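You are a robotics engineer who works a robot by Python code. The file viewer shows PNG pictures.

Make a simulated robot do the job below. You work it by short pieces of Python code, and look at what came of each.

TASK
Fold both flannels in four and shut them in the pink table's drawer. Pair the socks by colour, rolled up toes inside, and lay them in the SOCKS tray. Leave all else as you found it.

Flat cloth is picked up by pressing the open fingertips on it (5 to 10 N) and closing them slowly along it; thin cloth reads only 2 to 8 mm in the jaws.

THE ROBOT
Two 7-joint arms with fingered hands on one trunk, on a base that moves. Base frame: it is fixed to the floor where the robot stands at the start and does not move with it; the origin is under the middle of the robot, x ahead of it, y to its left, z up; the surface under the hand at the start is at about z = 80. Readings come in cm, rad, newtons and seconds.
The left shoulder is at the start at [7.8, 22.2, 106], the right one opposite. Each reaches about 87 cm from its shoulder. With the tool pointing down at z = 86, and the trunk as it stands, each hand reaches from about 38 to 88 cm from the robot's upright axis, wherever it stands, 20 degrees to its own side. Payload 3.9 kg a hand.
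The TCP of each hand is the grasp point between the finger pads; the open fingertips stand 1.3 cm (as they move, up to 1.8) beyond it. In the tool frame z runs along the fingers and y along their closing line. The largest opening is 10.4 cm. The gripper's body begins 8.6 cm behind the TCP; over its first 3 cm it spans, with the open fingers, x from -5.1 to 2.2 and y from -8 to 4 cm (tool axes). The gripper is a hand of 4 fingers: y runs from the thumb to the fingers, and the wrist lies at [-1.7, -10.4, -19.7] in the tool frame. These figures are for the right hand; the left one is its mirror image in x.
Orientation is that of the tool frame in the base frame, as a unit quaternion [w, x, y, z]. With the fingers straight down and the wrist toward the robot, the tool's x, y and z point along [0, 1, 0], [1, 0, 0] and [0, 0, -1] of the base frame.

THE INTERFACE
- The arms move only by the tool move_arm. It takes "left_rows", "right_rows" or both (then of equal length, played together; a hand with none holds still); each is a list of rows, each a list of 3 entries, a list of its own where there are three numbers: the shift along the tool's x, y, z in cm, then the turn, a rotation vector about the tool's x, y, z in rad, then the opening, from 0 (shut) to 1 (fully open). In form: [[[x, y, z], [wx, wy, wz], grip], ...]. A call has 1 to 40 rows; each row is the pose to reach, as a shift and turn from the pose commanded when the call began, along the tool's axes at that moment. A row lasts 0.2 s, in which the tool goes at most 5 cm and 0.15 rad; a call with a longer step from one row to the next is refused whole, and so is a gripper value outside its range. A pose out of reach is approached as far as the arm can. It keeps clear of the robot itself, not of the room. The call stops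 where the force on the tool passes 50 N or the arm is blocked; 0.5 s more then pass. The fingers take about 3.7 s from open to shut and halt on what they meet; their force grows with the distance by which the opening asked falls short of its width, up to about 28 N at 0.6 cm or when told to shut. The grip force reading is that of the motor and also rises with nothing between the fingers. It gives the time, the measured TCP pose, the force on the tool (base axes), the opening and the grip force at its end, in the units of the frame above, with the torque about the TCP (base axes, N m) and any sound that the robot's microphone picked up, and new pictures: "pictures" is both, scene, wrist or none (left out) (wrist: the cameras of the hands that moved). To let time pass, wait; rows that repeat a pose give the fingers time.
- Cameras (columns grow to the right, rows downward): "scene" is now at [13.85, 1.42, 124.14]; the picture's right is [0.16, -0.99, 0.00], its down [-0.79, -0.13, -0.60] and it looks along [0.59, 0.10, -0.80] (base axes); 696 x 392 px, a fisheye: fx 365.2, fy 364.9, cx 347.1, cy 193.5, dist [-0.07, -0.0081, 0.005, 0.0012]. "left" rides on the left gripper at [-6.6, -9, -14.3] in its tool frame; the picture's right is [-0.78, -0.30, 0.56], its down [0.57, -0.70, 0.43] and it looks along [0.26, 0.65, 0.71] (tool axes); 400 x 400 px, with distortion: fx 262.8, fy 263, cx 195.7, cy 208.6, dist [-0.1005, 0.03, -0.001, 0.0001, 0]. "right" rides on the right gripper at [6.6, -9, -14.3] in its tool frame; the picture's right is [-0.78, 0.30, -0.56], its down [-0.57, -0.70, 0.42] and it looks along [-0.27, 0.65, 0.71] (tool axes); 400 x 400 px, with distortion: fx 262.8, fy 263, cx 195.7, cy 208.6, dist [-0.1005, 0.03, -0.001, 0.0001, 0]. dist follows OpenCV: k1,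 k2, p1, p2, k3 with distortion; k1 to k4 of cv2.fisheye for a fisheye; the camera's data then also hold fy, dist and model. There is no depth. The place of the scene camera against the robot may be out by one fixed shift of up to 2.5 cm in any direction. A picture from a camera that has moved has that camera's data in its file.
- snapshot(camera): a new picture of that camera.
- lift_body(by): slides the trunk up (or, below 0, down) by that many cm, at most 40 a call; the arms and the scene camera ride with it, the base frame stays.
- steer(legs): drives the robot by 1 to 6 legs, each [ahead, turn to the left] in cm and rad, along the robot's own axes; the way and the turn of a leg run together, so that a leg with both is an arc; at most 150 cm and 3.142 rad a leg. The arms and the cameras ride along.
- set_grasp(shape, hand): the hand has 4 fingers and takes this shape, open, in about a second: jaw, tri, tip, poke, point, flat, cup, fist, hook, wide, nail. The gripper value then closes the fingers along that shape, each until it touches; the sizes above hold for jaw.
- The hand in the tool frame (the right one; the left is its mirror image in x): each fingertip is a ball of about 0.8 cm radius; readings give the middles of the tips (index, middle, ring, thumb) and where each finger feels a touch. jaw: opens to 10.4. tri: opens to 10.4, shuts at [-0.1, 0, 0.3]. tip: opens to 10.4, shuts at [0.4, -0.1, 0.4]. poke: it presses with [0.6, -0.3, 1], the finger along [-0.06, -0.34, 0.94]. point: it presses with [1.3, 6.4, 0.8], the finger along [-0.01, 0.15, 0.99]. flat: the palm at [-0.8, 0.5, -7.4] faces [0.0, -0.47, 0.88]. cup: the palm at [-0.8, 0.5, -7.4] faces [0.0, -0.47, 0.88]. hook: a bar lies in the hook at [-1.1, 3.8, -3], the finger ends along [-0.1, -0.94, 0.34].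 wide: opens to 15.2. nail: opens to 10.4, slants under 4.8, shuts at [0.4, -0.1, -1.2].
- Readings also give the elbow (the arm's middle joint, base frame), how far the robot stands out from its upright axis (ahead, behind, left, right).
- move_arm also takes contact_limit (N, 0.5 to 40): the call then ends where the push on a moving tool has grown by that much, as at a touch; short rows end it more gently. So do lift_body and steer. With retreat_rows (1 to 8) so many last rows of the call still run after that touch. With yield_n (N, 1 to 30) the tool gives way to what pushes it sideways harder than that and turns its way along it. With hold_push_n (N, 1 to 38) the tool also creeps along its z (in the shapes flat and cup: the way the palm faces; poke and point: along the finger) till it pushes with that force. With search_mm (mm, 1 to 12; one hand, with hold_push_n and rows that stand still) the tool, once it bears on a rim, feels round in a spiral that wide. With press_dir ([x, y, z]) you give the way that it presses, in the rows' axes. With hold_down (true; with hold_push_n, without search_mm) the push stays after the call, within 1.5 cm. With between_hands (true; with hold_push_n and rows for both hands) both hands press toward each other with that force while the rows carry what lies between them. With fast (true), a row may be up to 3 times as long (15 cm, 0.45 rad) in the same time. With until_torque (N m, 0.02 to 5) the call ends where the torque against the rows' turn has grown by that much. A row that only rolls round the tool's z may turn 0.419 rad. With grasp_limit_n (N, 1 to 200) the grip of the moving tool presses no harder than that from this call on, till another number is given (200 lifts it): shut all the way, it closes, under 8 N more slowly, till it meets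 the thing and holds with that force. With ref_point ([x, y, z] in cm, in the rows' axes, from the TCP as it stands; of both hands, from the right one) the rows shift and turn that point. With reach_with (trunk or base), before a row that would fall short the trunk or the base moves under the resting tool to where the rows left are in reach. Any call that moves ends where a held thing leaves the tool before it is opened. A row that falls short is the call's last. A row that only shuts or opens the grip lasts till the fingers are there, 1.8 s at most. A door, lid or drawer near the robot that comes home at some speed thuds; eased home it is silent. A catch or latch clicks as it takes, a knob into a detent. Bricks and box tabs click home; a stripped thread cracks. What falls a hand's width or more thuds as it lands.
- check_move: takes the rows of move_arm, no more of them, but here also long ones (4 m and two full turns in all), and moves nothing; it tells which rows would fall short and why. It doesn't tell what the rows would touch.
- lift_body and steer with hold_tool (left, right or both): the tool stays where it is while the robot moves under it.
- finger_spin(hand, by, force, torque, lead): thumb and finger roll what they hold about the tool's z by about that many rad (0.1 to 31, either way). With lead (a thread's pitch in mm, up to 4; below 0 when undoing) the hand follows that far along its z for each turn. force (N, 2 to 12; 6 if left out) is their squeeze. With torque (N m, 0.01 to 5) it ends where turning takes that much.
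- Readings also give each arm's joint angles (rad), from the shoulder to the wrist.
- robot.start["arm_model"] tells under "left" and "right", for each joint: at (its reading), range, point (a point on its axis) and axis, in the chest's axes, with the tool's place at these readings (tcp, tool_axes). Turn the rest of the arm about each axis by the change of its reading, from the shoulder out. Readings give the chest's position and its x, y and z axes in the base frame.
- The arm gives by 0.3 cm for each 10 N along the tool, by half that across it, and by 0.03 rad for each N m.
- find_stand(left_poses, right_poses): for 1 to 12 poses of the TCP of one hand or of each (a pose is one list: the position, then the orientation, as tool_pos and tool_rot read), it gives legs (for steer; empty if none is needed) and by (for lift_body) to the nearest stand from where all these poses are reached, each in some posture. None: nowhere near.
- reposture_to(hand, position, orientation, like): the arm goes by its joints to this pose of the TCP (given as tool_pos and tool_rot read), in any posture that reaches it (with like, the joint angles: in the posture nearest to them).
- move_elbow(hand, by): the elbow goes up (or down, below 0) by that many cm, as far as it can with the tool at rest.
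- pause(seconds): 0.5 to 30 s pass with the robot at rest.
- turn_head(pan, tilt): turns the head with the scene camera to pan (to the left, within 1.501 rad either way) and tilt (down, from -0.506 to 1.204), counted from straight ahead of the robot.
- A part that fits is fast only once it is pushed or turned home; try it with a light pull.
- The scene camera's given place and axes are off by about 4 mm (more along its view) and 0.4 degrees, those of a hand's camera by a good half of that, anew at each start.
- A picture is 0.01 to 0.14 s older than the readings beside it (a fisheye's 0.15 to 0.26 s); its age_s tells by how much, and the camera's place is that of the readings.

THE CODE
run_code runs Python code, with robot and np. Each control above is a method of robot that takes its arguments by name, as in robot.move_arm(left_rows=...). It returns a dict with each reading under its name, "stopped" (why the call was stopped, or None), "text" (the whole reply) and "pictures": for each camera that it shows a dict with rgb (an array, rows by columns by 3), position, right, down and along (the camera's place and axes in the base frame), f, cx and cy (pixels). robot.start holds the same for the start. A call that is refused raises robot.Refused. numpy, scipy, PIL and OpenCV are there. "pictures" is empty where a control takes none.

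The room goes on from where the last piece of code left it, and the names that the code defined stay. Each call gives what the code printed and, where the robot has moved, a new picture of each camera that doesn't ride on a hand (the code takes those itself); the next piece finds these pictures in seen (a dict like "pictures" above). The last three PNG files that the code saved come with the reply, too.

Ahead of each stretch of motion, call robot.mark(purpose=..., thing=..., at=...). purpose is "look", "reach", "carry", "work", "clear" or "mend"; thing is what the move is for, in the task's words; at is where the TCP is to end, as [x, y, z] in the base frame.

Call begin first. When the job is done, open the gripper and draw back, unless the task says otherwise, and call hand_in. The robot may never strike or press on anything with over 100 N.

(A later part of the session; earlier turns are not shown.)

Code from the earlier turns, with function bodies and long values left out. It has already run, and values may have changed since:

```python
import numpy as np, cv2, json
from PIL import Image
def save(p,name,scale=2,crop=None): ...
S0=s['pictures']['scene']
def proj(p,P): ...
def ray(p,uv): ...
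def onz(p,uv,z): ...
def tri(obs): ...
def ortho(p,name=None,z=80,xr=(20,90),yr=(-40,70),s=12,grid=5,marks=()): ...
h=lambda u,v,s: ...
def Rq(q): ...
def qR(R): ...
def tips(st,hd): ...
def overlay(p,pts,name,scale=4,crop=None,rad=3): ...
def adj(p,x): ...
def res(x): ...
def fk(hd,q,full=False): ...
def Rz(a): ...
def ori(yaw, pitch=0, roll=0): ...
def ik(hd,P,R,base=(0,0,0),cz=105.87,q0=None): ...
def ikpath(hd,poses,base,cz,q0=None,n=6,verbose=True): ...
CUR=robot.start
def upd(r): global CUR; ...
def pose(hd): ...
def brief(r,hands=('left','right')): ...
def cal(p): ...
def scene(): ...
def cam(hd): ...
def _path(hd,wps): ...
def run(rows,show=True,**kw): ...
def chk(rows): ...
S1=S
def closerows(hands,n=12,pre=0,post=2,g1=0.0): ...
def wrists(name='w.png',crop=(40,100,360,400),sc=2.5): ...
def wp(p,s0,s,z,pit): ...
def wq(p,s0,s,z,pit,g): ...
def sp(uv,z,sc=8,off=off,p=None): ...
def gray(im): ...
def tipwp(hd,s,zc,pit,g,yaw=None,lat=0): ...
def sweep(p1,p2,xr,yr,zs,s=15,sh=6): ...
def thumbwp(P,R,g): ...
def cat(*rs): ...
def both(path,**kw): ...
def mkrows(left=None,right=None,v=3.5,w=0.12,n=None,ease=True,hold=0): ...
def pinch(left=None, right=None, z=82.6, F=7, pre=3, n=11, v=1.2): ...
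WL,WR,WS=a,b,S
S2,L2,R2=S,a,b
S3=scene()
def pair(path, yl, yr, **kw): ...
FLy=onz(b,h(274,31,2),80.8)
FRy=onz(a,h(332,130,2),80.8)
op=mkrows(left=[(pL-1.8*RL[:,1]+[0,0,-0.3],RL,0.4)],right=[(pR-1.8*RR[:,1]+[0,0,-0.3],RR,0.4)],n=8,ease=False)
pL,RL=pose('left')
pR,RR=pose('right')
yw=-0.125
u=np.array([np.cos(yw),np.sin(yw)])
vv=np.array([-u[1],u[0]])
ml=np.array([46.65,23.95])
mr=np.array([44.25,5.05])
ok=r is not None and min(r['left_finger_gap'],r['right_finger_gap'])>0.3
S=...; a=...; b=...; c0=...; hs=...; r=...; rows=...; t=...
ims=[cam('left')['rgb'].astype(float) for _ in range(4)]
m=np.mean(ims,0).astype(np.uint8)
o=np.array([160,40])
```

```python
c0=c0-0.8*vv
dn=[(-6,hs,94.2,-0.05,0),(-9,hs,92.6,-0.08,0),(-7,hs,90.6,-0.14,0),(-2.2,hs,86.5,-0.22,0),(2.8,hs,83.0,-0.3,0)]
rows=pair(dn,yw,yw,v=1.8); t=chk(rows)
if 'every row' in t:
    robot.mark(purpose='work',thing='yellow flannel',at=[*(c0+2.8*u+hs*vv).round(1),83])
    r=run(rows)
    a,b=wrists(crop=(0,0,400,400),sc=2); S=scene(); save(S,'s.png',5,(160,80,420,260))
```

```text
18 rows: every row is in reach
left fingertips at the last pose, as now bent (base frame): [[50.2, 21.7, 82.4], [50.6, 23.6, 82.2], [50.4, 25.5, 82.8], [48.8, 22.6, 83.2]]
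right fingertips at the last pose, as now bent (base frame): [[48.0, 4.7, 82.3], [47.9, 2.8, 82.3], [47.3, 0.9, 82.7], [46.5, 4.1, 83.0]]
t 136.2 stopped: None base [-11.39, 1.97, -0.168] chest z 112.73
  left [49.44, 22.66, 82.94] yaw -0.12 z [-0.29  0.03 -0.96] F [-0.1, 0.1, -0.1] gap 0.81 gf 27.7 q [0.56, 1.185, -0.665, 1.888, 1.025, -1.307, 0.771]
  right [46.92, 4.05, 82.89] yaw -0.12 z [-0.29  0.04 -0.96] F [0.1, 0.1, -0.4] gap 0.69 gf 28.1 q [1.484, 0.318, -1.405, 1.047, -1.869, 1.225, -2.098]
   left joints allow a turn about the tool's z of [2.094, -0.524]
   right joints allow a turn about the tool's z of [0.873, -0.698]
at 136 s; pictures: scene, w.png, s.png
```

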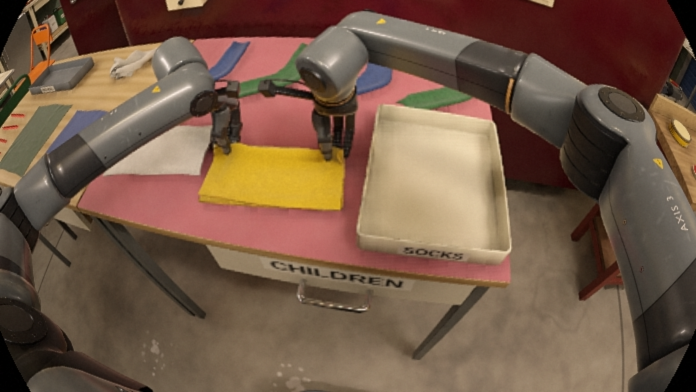

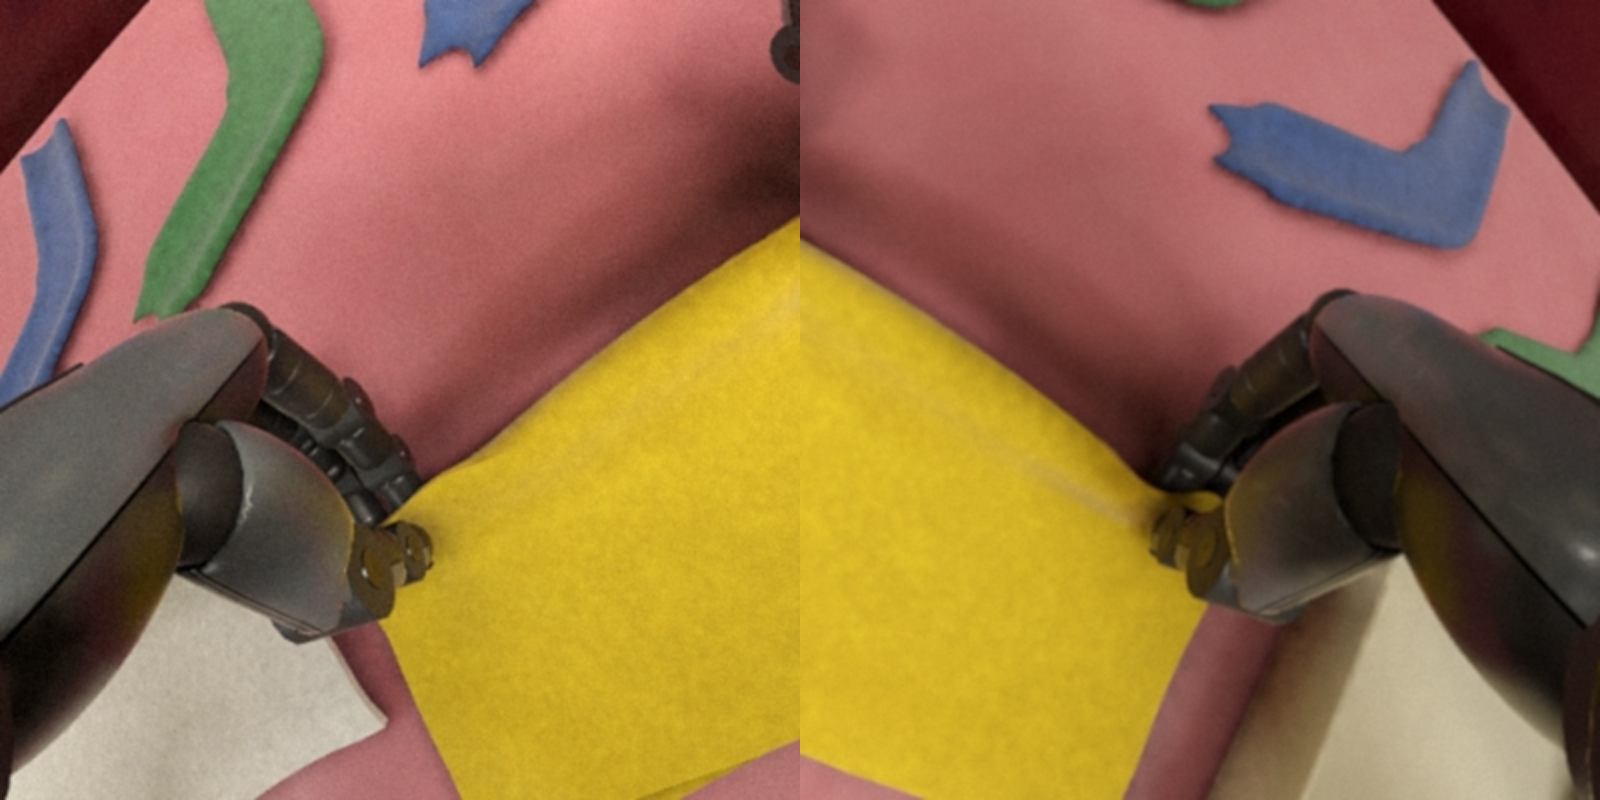

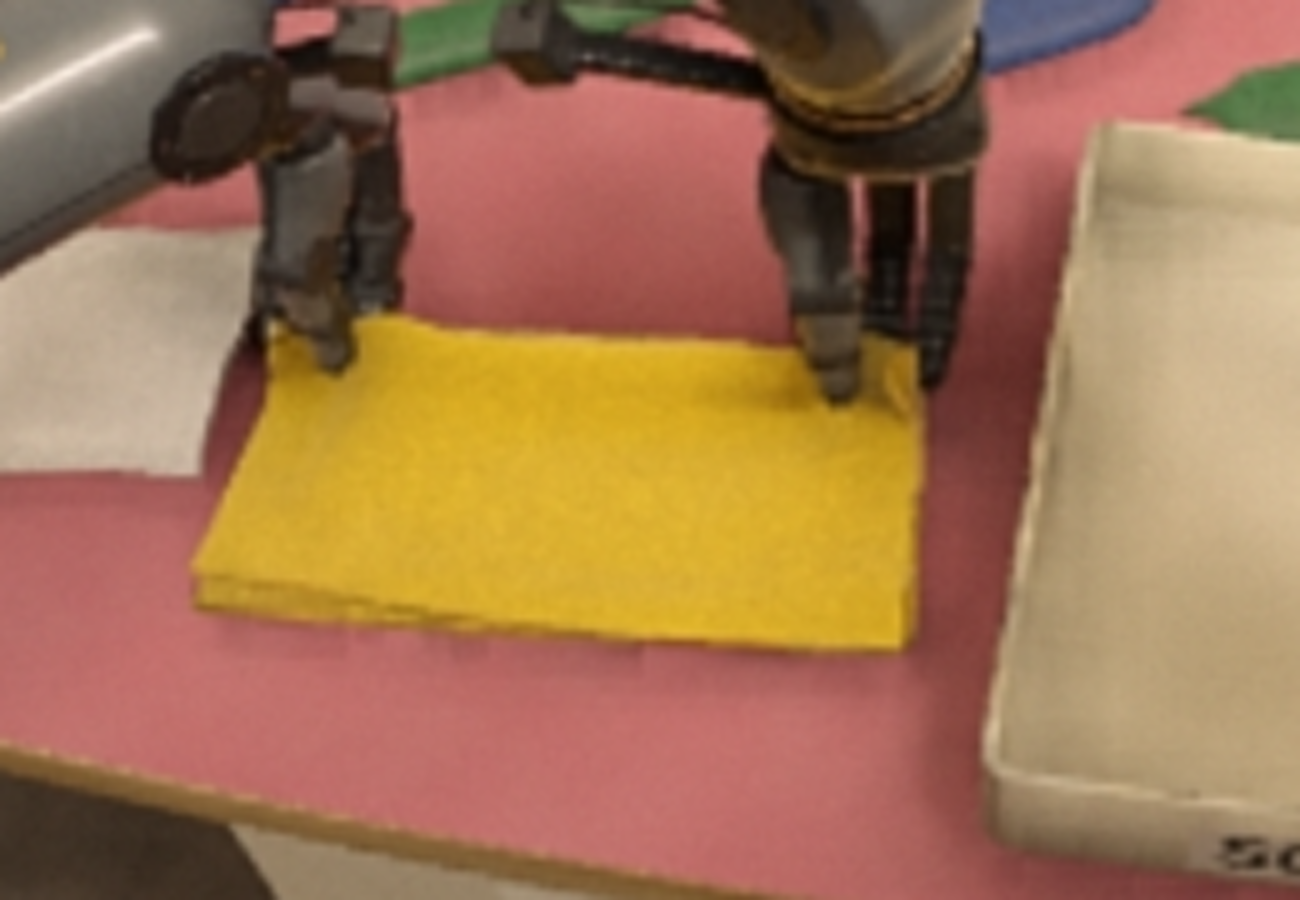

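```python
robot.mark(purpose='clear',thing='yellow flannel',at=[*(c0+2*u+hs*vv).round(1),90])
r=run(pair([(3.2,hs,83.3,-0.3,0.12),(4.2,hs,84.2,-0.25,0.33)],yw,yw,n=6,ease=False),show=False)
r=run(pair([(4.2,hs,87.5,-0.15,0.4),(2,hs+1,92,0,0.43)],yw,yw,v=2.5))
a,b=wrists(crop=(0,0,400,400),sc=2); S=scene(); YL,YR,YS=a,b,S
A=overlay(S2,[],None,7,(255,300,385,385)); B=overlay(S3,[],None,7,(270,250,400,335))
Image.fromarray(np.hstack([A,B])).save('h.png')
ortho(S,'o2.png',z=81.5,xr=(26,64),yr=(-6,58),s=22,grid=2)
```

```text
t 139.6 stopped: None base [-11.39, 1.97, -0.168] chest z 112.76
  left [48.71, 23.71, 91.97] yaw -0.12 z [ 0.   -0.01 -1.  ] F [-0.1, -0.2, 0.0] gap 4.32 gf 0.0 q [0.356, 1.449, -0.438, 2.183, 0.932, -1.117, 0.932]
  right [46.02, 3.11, 92.01] yaw -0.12 z [ 0. -0. -1.] F [0.0, 0.1, -0.3] gap 4.26 gf 0.0 q [1.642, 0.515, -1.407, 1.461, -2.059, 1.279, -1.798]
   left joints allow a turn about the tool's z of [3.665, -0.698]
   right joints allow a turn about the tool's z of [1.396, -0.873]
at 140 s; pictures: scene, w.png, h.png, o2.png
```

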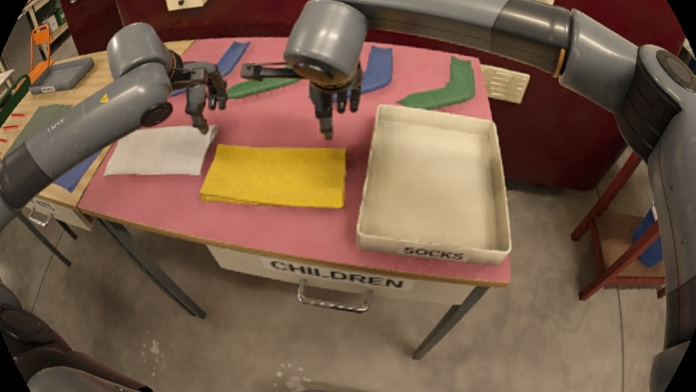

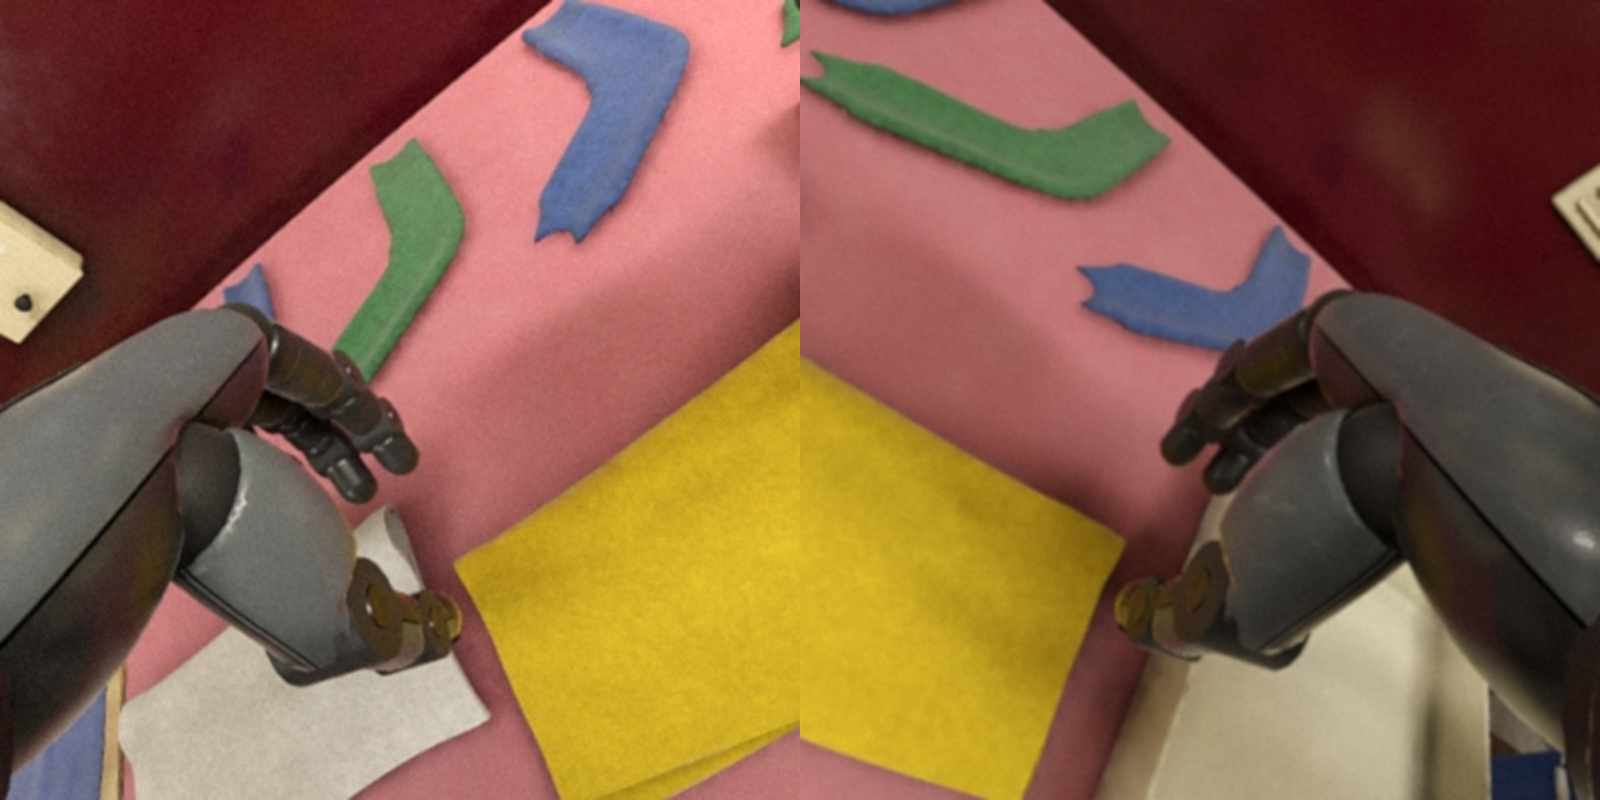

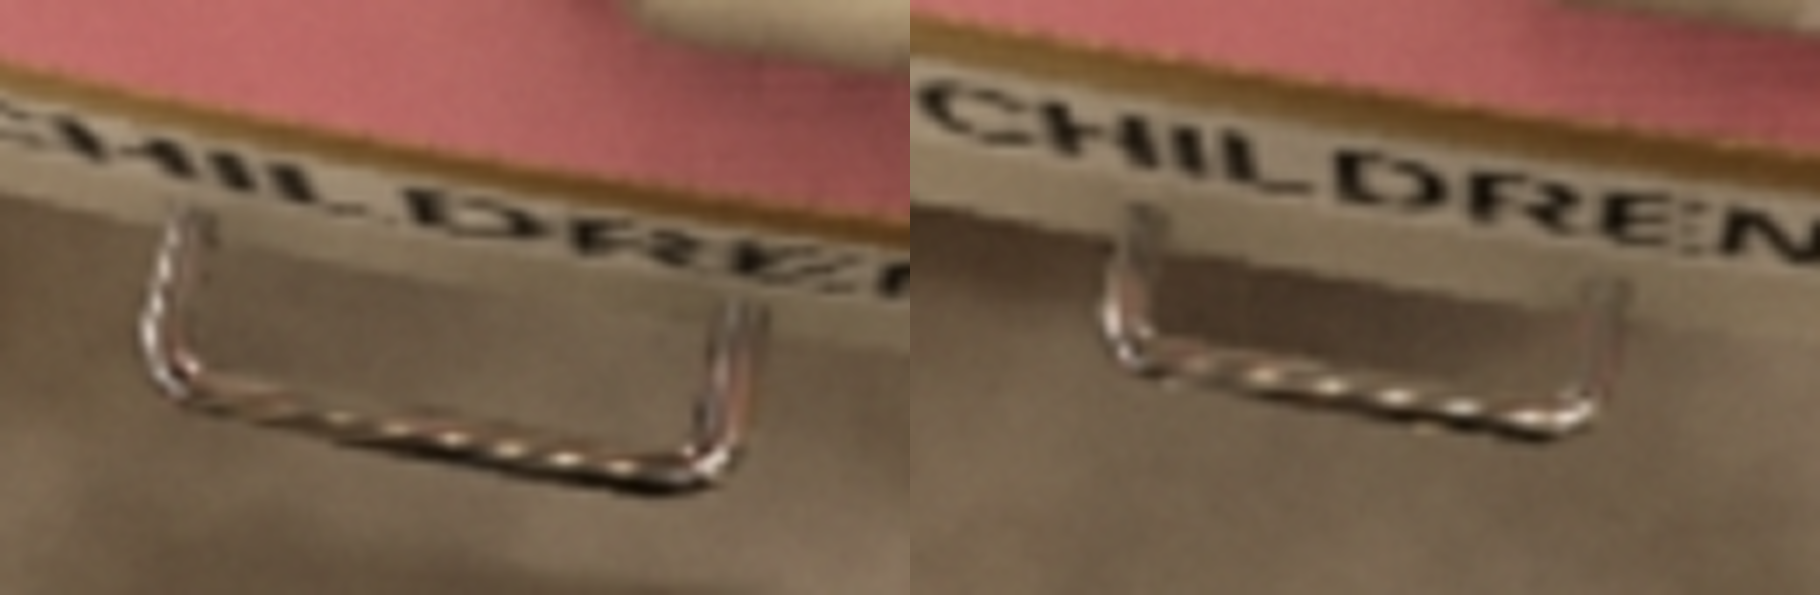

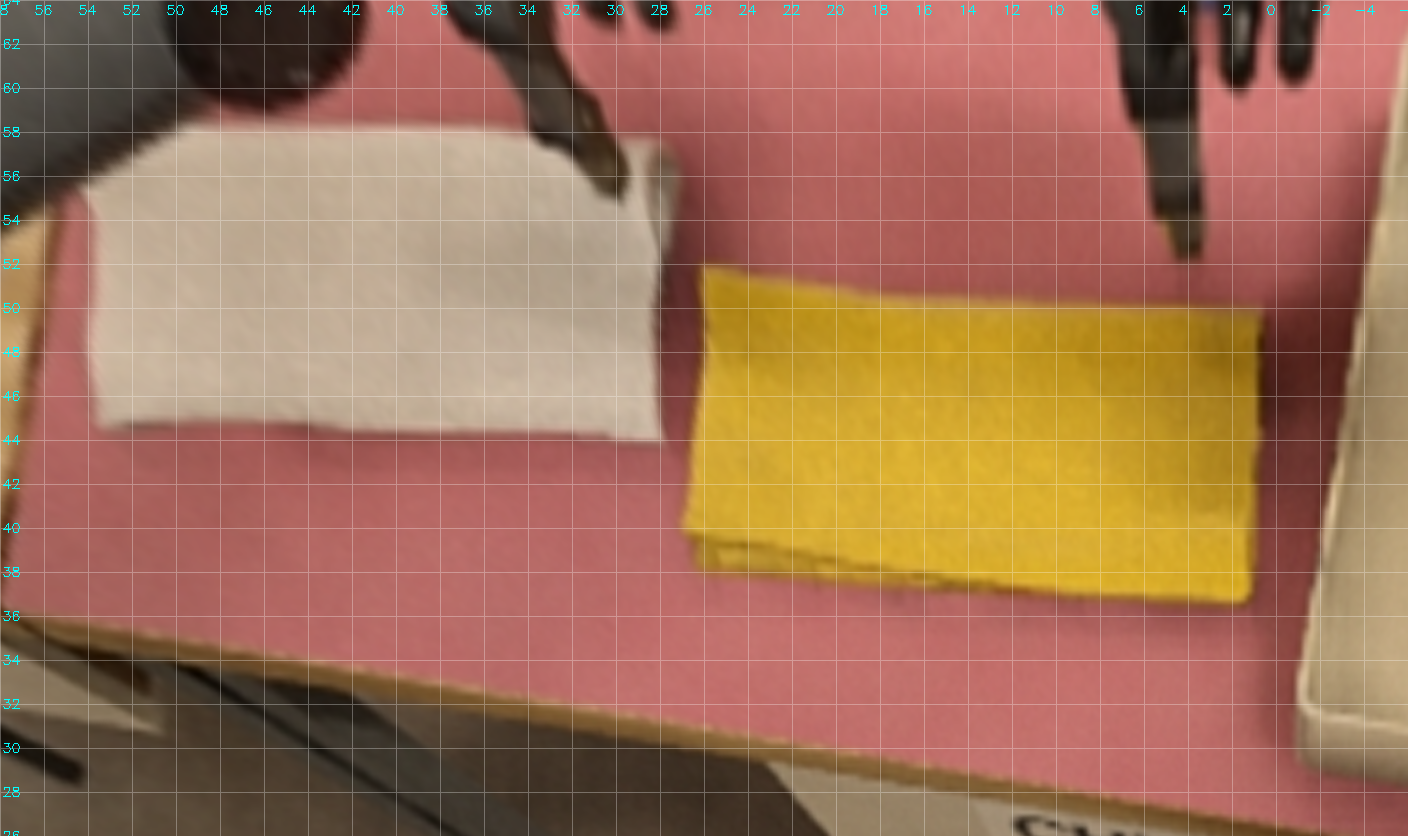

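```python
o2=np.array([255,300]); o3=np.array([270,250])
def T23(p2,p3): return tri([(S2,np.array(h(*p2,7))+o2),(S3,np.array(h(p3[0]-910,p3[1],7))+o3)])
print('bar L',T23((158,380),(1120,350)),'bar R',T23((722,482),(1592,425)))
print('root L',T23((192,215),(1146,215)),'root R',T23((742,310),(1607,290)))
print('front BL',tri([(S3,h(555,672,2.5)),(S0,h(553,728,2.5)),(S1,h(808,662,2.5))]))
print('front BR',tri([(S3,h(1155,762,2.5)),(S0,h(1228,935,2.5))]))
print('table FR corner',tri([(S3,h(1274,708,2.5)),(S0,h(1386,911,2.5)),(S2,(531,340))]))
print('tray NL rim',tri([(S3,h(897,583,2.5)),(S0,h(966,733,2.5)),(S1,h(1240,830,2.5))]))
print('tray NR rim',tri([(S3,h(1272,628,2.5)),(S0,h(1408,833,2.5))]))
print('tray FR rim',tri([(S3,h(1234,306,2.5)),(S0,h(1408,410,2.5)),(S1,h(1660,660,2.5))]))
```

```text
bar L (array([24.97,  8.83, 70.01]), [0.01, 0.01]) bar R (array([22.99, -2.95, 70.1 ]), [0.07, 0.07])
root L (array([28.99,  8.42, 69.37]), [0.02, 0.02]) root R (array([27.16, -3.47, 68.75]), [0.05, 0.05])
front BL (array([31.08, 25.21, 69.21]), [0.62, 0.48, 0.55])
front BR (array([ 22.74, -19.32,  71.28]), [0.17, 0.17])
table FR corner (array([ 22.18, -24.56,  81.75]), [0.18, 0.28, 0.34])
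tray NL rim (array([28.91, -0.83, 86.65]), [0.31, 0.39, 0.25])
tray NR rim (array([ 24.56, -22.15,  87.95]), [0.01, 0.01])
tray FR rim (array([ 57.66, -30.69,  82.13]), [0.21, 0.55, 0.34])
at 140 s; pictures: none, as the robot has not moved
```

```python
print('white far-left',onz(WL,h(451,553,2),82.0),'left edge',onz(WL,h(500,665,2),81.2),onz(WL,h(541,760,2),81.2))
print('white far-right',onz(WR,h(336,551,2),82.0),'right edge',onz(WR,h(272,680,2),81.2),'near-right',onz(WR,h(231,795,2),81.2),onz(YL,h(491,717,2),81.2))
ywh=-0.035-np.pi/2
gW=np.array([51.3,41.3])
rows=mkrows(left=[([50,32,92.5],ori(-0.8),0.5),([*gW,86],ori(ywh),0.53)],right=[([42,-1,93],ori(-0.15,0.1),0.38),([36,-3,94],ori(-0.17,0.25),0.33)],v=3,w=0.13)
t=chk(rows)
if 'every row' in t:
    robot.mark(purpose='reach',thing='white flannel',at=[*gW,86])
    r=run(rows)
    a,b=wrists(crop=(0,0,400,400),sc=2); S=scene()
    ortho(a,'o.png',z=81.2,xr=(40,62),yr=(24,56),s=28,grid=2,marks=tips(CUR,'left'))
```

```text
white far-left [58.16827377 53.3990268  82.        ] left edge [51.80709505 53.97295037 81.2       ] [47.21605817 54.2059907  81.2       ]
white far-right [56.8373071  28.03932784 82.        ] right edge [49.34234509 28.69414897 81.2       ] near-right [44.16810332 28.64296677 81.2       ] [44.33611816 28.06042233 81.2       ]
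14 rows: every row is in reach
left fingertips at the last pose, as now bent (base frame): [[50.2, 38.4, 85.6], [52.2, 38.3, 85.6], [54.3, 38.2, 86.0], [51.3, 44.4, 85.7]]
right fingertips at the last pose, as now bent (base frame): [[39.1, -2.6, 94.4], [38.8, -4.5, 94.4], [38.3, -6.6, 94.8], [33.1, -2.4, 93.0]]
t 142.9 stopped: None base [-11.39, 1.97, -0.168] chest z 112.85
  left [51.21, 41.26, 86.0] yaw -1.60 z [-0.  0. -1.] F [0.1, 0.0, 0.2] gap 5.37 gf 0.1 q [0.695, 1.157, -0.379, 1.012, 1.836, -1.682, -1.534]
  right [36.01, -2.95, 93.97] yaw -0.17 z [ 0.24 -0.05 -0.97] F [0.1, 0.1, 0.1] gap 3.36 gf 0.1 q [1.703, 0.78, -1.464, 2.1, -2.297, 1.496, -1.36]
   left joints allow a turn about the tool's z of [0.524, -4.189]
   right joints allow a turn about the tool's z of [4.887, -1.047]
at 143 s; pictures: scene, w.png, o.png
```

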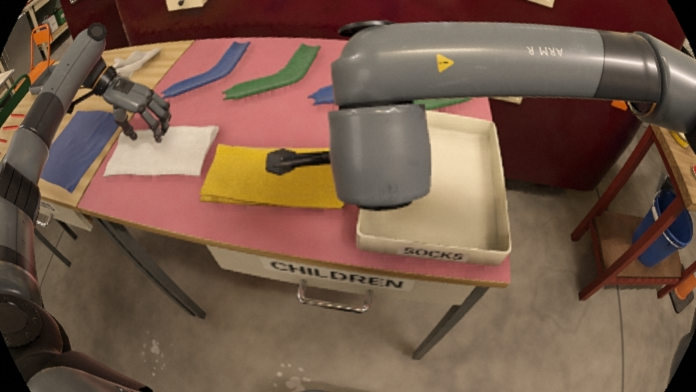

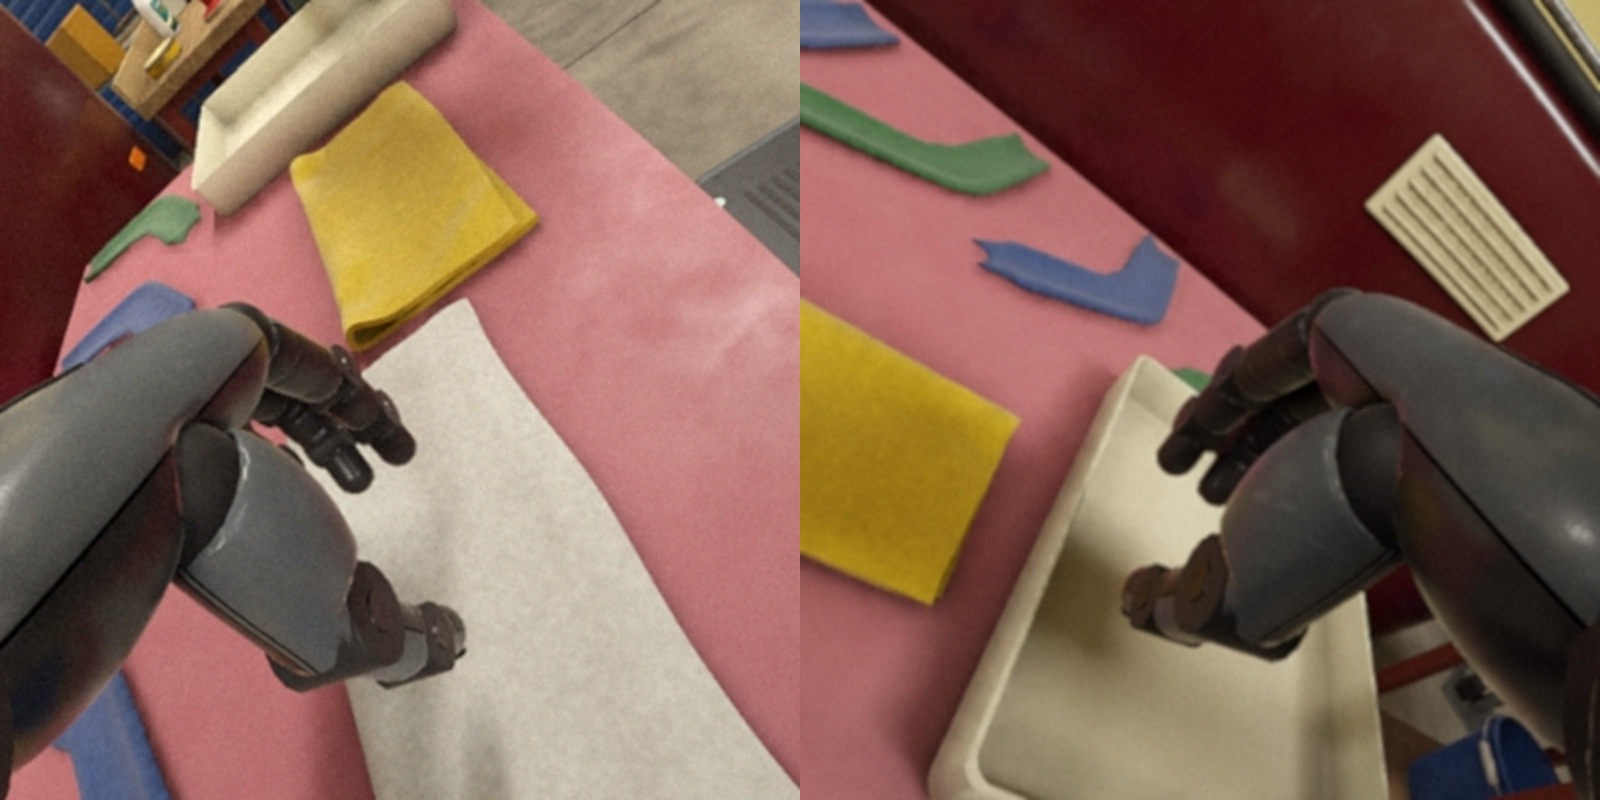

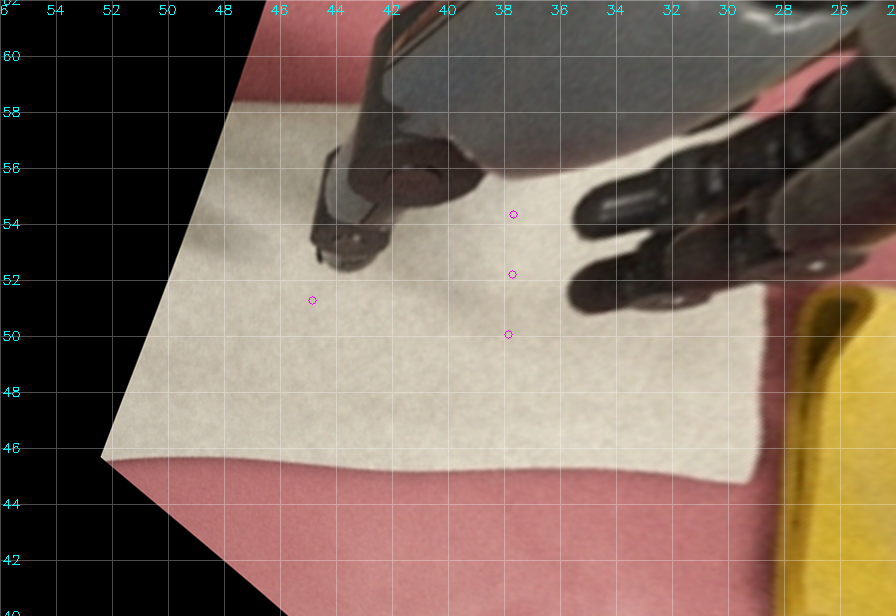

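```python
gW=np.array([51.4,41.35])
robot.mark(purpose='reach',thing='white flannel',at=[*gW,81.6])
r=pinch(left=(gW,ywh),z=83.0,v=1.5,F=8,n=13)
a=cam('left'); save(a,'l.png',2); S=scene(); save(S,'s.png',8,(90,90,240,200))
```

```text
4 rows: every row is in reach
left fingertips at the last pose, as now bent (base frame): [[50.3, 38.0, 82.6], [52.4, 37.9, 82.6], [54.6, 37.8, 83.0], [51.5, 45.0, 82.7]]
t 151.1 stopped: None base [-11.39, 1.97, -0.168] chest z 112.88
  left [51.45, 41.28, 81.62] yaw -1.60 z [ 0. -0. -1.] F [-0.5, -1.3, 8.5] gap 0.87 gf 27.9 q [0.695, 1.08, -0.398, 0.909, 1.785, -1.644, -1.62]
   left_mean force [-0.26, -0.54, 6.61]
   right_mean force [0.18, 0.11, 0.0]
   left joints allow a turn about the tool's z of [0.349, -4.363]
at 151 s; pictures: scene, l.png, s.png
```

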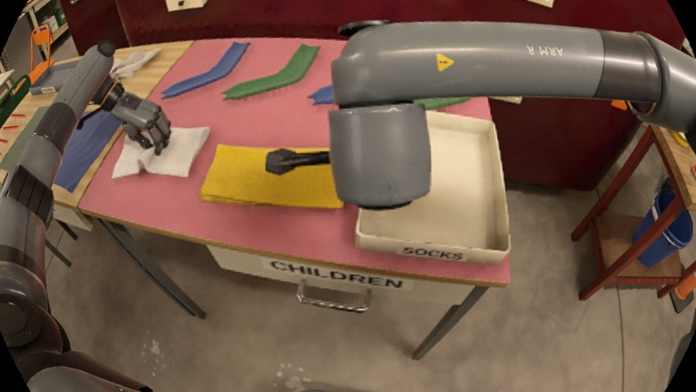

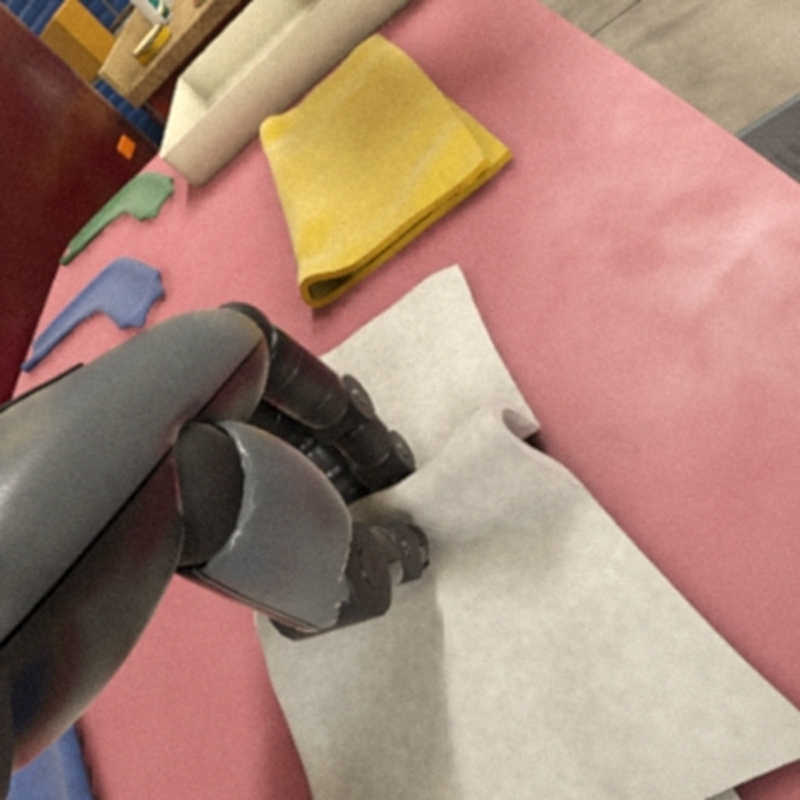

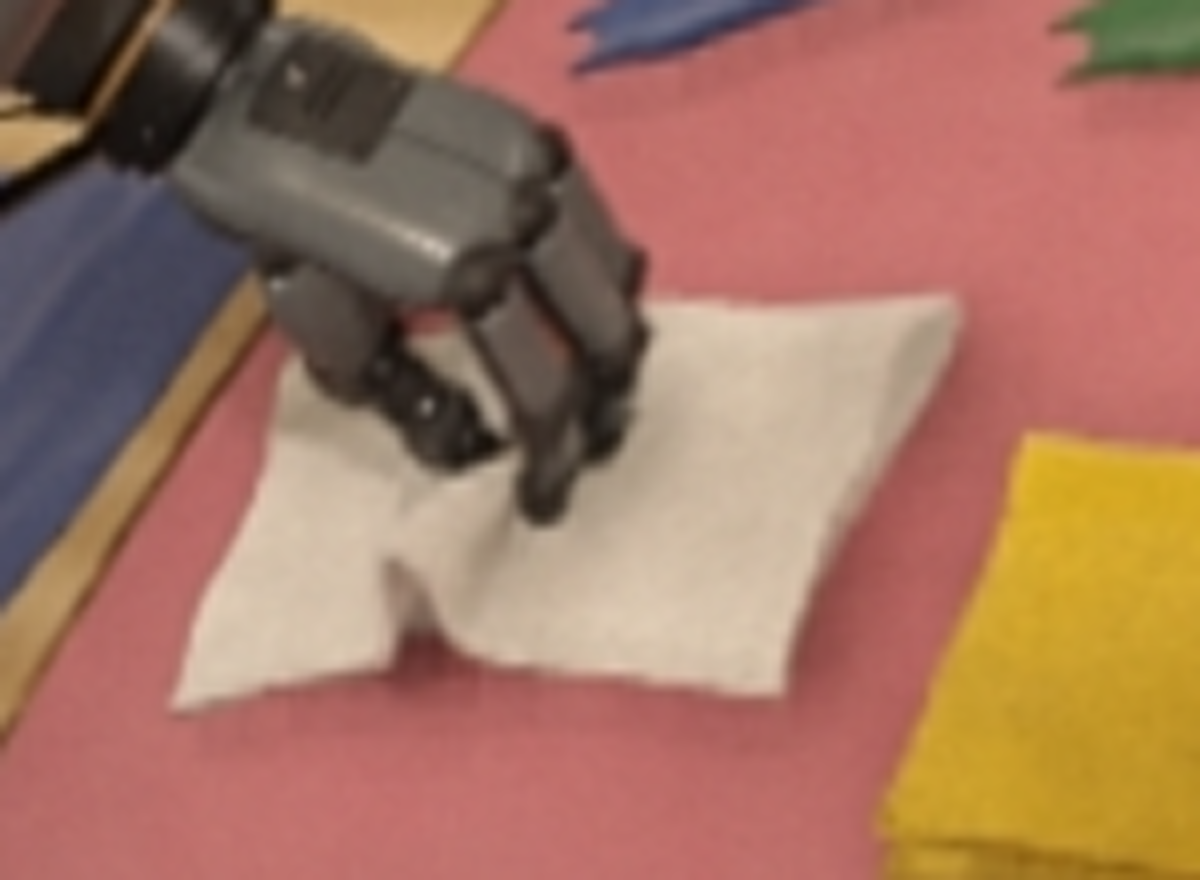

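```python
pL,RL=pose('left')
rows=mkrows(left=[(pL+[-0.2,0,5],RL),(pL+[-1.5,-0.5,11],RL),(pL+[-5,-3,15.5],ori(ywh-0.05))],v=2.2); t=chk(rows)
if 'every row' in t:
    robot.mark(purpose='carry',thing='white flannel',at=(pL+[-5,-3,15.5]).round(1).tolist())
    r=run(rows)
    a=cam('left'); save(a,'l.png',2); S=scene(); save(S,'s.png',8,(80,60,230,190))
```

```text
11 rows: every row is in reach
left fingertips at the last pose, as now bent (base frame): [[45.5, 37.2, 96.4], [47.4, 37.0, 96.4], [49.4, 37.3, 96.6], [46.5, 39.0, 96.6]]
t 153.6 stopped: None base [-11.39, 1.97, -0.168] chest z 112.88
  left [46.44, 38.37, 96.63] yaw -1.65 z [ 0.    0.01 -1.  ] F [0.0, -0.1, -0.2] gap 0.48 gf 28.1 q [0.543, 1.386, -0.202, 1.414, 2.037, -1.73, -1.295]
   left joints allow a turn about the tool's z of [1.745, -3.84]
at 154 s; pictures: scene, l.png, s.png
```

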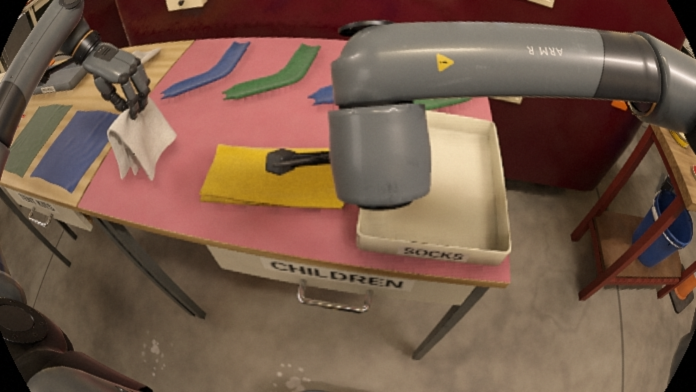

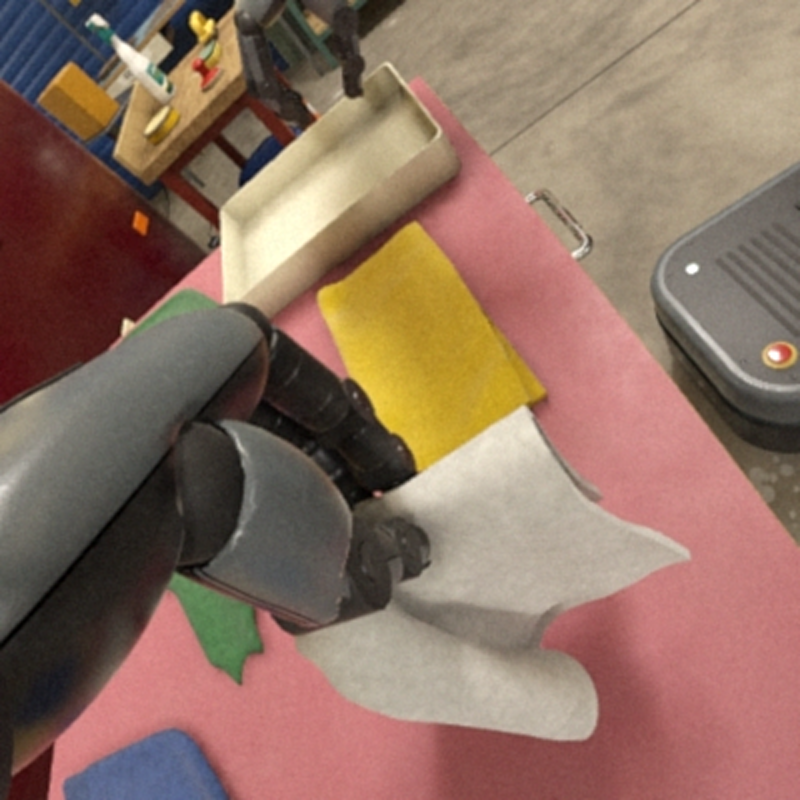

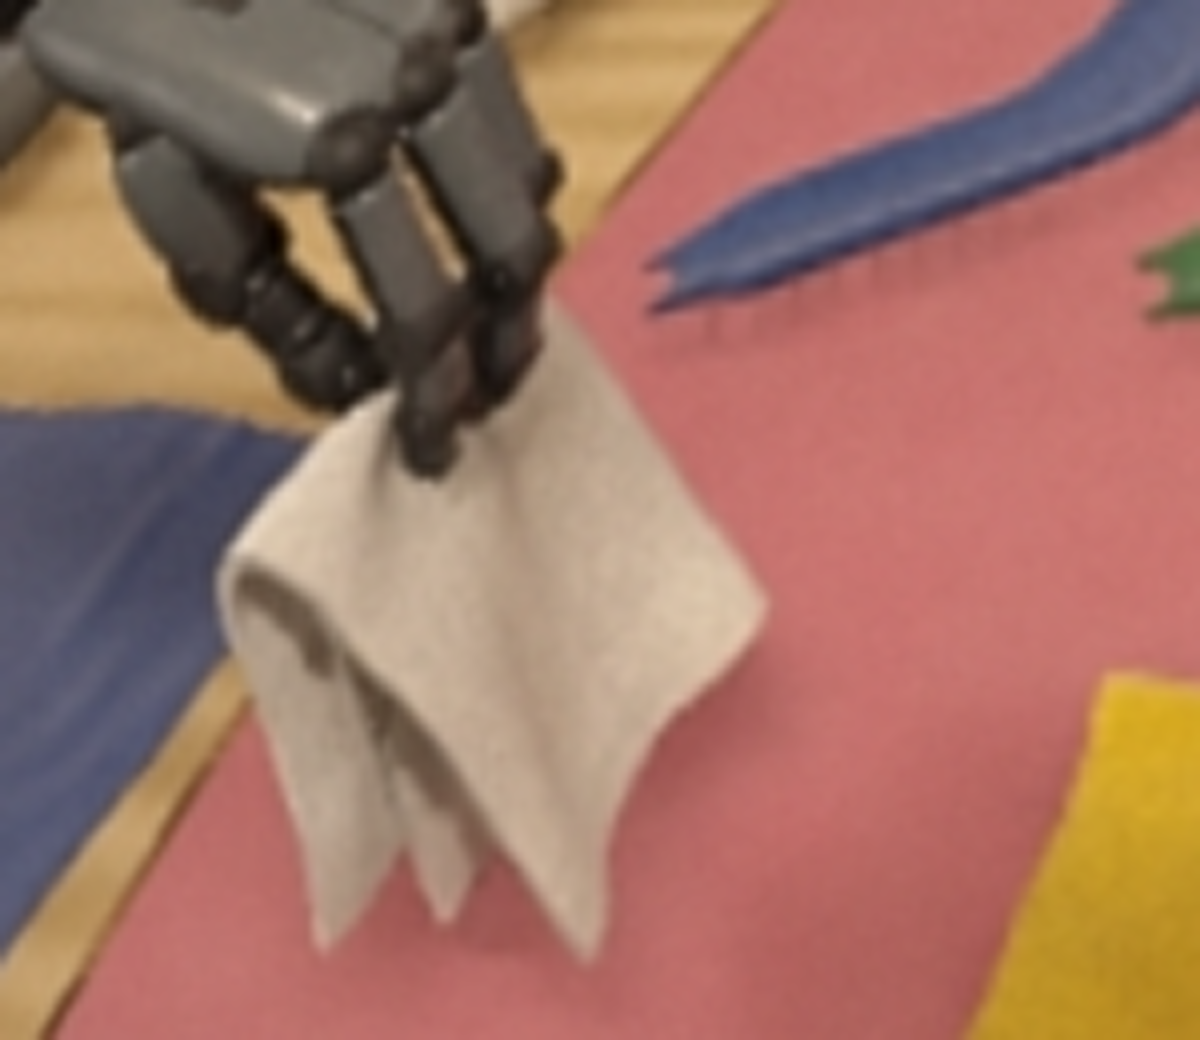

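```python
save(a,'l.png',10,(250,85,310,140))
LH=a
def T3(pl,p2,p3): return tri([(LH,h(*pl,2)),(S2,np.array(h(*p2,7))+o2),(S3,np.array(h(p3[0]-910,p3[1],7))+o3)])
print(T3((590,246),(158,380),(1120,350)),T3((544,190),(722,482),(1592,425)))
yt=-0.17; ut=np.array([np.cos(yt),np.sin(yt)]); vt=np.array([-ut[1],ut[0]])
b0=np.array(CUR['robot x, y, heading']); H=np.array([24,2.9,70.])
for back,cz in ((14.5,112.8),(14.5,105)):
    base=b0+[-back*np.cos(b0[2]),-back*np.sin(b0[2]),0]
    print(back,cz,base)
    ikpath('right',[(H+[-3,0,8],ori(yt,0.5)),(H,ori(yt,0.6)),(H+[*(-10*ut),0],ori(yt,0.3)),(H+[*(-20*ut),0],ori(yt,0.0)),(H+[*(-20*ut),0],ori(yt,-0.3))],base,cz,q0=CUR['right_joint angles'])
    ikpath('left',[((18,20,90),ori(yt-np.pi/2)),((16,0,80),ori(yt-np.pi/2,0.5)),((18,10,70),ori(yt-np.pi/2,0.5)),((44,13.7,81.5),ori(-0.1-np.pi/2)),((19,22,80),ori(yt-np.pi/2,-0.5)),((18,12,70),ori(yt-np.pi/2,-0.5))],base,cz,q0=CUR['left_joint angles'])
```

```text
(array([25.26,  8.9 , 69.32]), [0.21, 0.17, 0.05]) (array([23.19, -2.97, 69.21]), [0.03, 0.1, 0.11])
14.5 112.8 [-25.68585682   4.39455722  -0.168     ]
   right [21.   2.9 78. ] [ 1.52  0.32 -1.82  1.91 -2.83  1.67 -0.96] 0.03 0.0 0.03
   right [24.   2.9 70. ] [ 1.52  0.04 -2.1   1.56 -2.83  1.57 -0.71] 0.01 0.0 0.03
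   right [14.1  4.6 70. ] [ 1.54  0.11 -1.98  1.8  -2.63  1.54 -0.75] 0.0 0.0 0.23
   right [ 4.3  6.3 70. ] [ 1.5   0.15 -1.89  1.94 -2.44  1.49 -0.79] 0.0 0.0 0.42
   right [ 4.3  6.3 70. ] [ 1.47  0.32 -1.82  1.88 -2.19  1.22 -1.07] 0.0 0.0 0.63
   left [18 20 90] [ 0.15  1.51 -0.14  2.29  2.02 -1.18 -0.89] 0.01 0.0 0.22
   left [16  0 80] [ 0.27  0.91 -0.6   2.11  1.78 -0.87 -1.01] 0.0 0.0 0.4
   left [18 10 70] [ 0.13  0.89 -0.5   1.79  1.99 -1.04 -1.47] 0.0 0.0 0.73
   left [44.  13.7 81.5] [ 1.01  0.7  -0.72  0.97  1.69 -1.38 -1.23] 0.0 0.0 0.62
   left [19 22 80] [ 0.53  1.35 -0.82  2.31  1.32 -1.32 -0.55] 0.0 0.0 0.2
   left [18 12 70] [ 0.58  0.93 -1.09  2.07  0.98 -1.32 -0.4 ] 0.0 0.0 0.44
14.5 105 [-25.68585682   4.39455722  -0.168     ]
   right [21.   2.9 78. ] [ 1.62  0.45 -1.68  2.05 -2.72  1.71 -1.06] 0.0 0.0 0.14
   right [24.   2.9 70. ] [ 1.6   0.23 -1.93  1.8  -2.83  1.65 -0.85] 0.02 0.0 0.03
   right [14.1  4.6 70. ] [ 1.59  0.29 -1.79  2.   -2.59  1.65 -0.9 ] 0.0 0.0 0.27
   right [ 4.3  6.3 70. ] [ 1.51  0.3  -1.68  2.11 -2.37  1.63 -0.92] 0.0 0.0 0.37
   right [ 4.3  6.3 70. ] [ 1.45  0.46 -1.6   2.03 -2.12  1.41 -1.18] 0.0 0.0 0.48
   left [18 20 90] [ 0.21  1.6   0.03  2.27  2.21 -1.27 -0.83] 0.01 0.0 0.24
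   left [16  0 80] [ 0.37  1.04 -0.55  2.24  1.86 -0.85 -0.84] 0.0 0.0 0.27
   left [18 10 70] [ 0.14  1.05 -0.44  1.99  2.07 -1.01 -1.31] 0.0 0.0 0.53
   left [44.  13.7 81.5] [ 1.08  0.79 -0.71  1.08  1.75 -1.46 -1.11] 0.0 0.0 0.55
   left [19 22 80] [ 0.66  1.47 -0.71  2.38  1.56 -1.4  -0.53] 0.0 0.0 0.13
   left [18 12 70] [ 0.7   1.04 -1.03  2.23  1.15 -1.41 -0.33] 0.0 0.0 0.29
at 154 s; pictures: l.png
```

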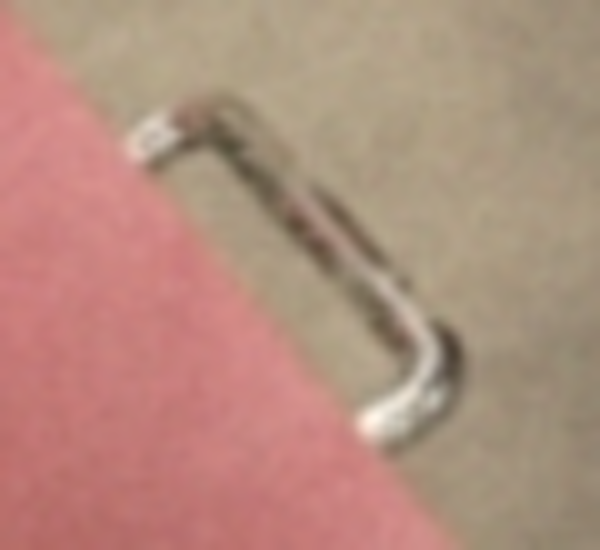

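```python
H=np.array([24.2,2.95,69.3])
robot.mark(purpose='reach',thing="pink table's drawer",at=H.tolist())
r=upd(robot.steer(legs=[[-15,0]])); brief(r)
S4=scene()
Rh=ori(yt,0.47); Hc=H+np.array([*(0.8*vt),0])
Gh=Hc-Rh@np.array([0,0.2,-0.9])
pR,_=pose('right')
rows=mkrows(right=[([19.5,2.5,85],ori(yt,0.4),0.3),(Gh-6.5*Rh[:,2],Rh,0.28)],v=3); t=chk(rows)
chk(mkrows(right=[([19.5,2.5,85],ori(yt,0.4),0.3),(Gh-6.5*Rh[:,2],Rh,0.28),(Gh,Rh),(Gh-[*(10*ut),0],ori(yt,0.35)),(Gh-[*(21*ut),0],ori(yt,0.0))],v=3))
if 'every row' in t:
    r=run(rows)
    b=cam('right'); S=scene(); save(b,'r.png',2.5); save(S,'s.png',2.5)
```

```text
t 156.1 stopped: None base [-26.31, 4.63, -0.167] chest z 112.88
  left [31.64, 40.91, 96.61] yaw -1.65 z [-0.    0.01 -1.  ] F [-0.2, 0.2, -0.1] gap 0.48 gf 28.0 q [0.545, 1.384, -0.202, 1.412, 2.037, -1.731, -1.295]
  right [21.26, -0.4, 93.96] yaw -0.17 z [ 0.24 -0.05 -0.97] F [0.2, -0.1, -0.5] gap 3.36 gf 0.1 q [1.703, 0.78, -1.464, 2.101, -2.3, 1.496, -1.358]
10 rows: every row is in reach
right fingertips at the last pose, as now bent (base frame): [[24.1, 4.7, 75.0], [23.8, 2.7, 75.0], [23.4, 0.6, 75.4], [19.5, 4.5, 72.8]]
24 rows: every row is in reach
right fingertips at the last pose, as now bent (base frame): [[6.4, 7.7, 68.1], [6.1, 5.7, 68.1], [5.8, 3.6, 68.5], [1.3, 7.7, 68.1]]
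t 158.7 stopped: None base [-26.31, 4.63, -0.167] chest z 112.98
  right [21.61, 4.27, 74.24] yaw -0.17 z [ 0.45 -0.08 -0.89] F [0.2, -0.1, 0.2] gap 2.85 gf 0.1 q [1.639, 0.136, -1.99, 1.717, -2.679, 1.524, -0.78]
   right joints allow a turn about the tool's z of [5.061, -0.698]
at 159 s; pictures: scene, r.png, s.png
```

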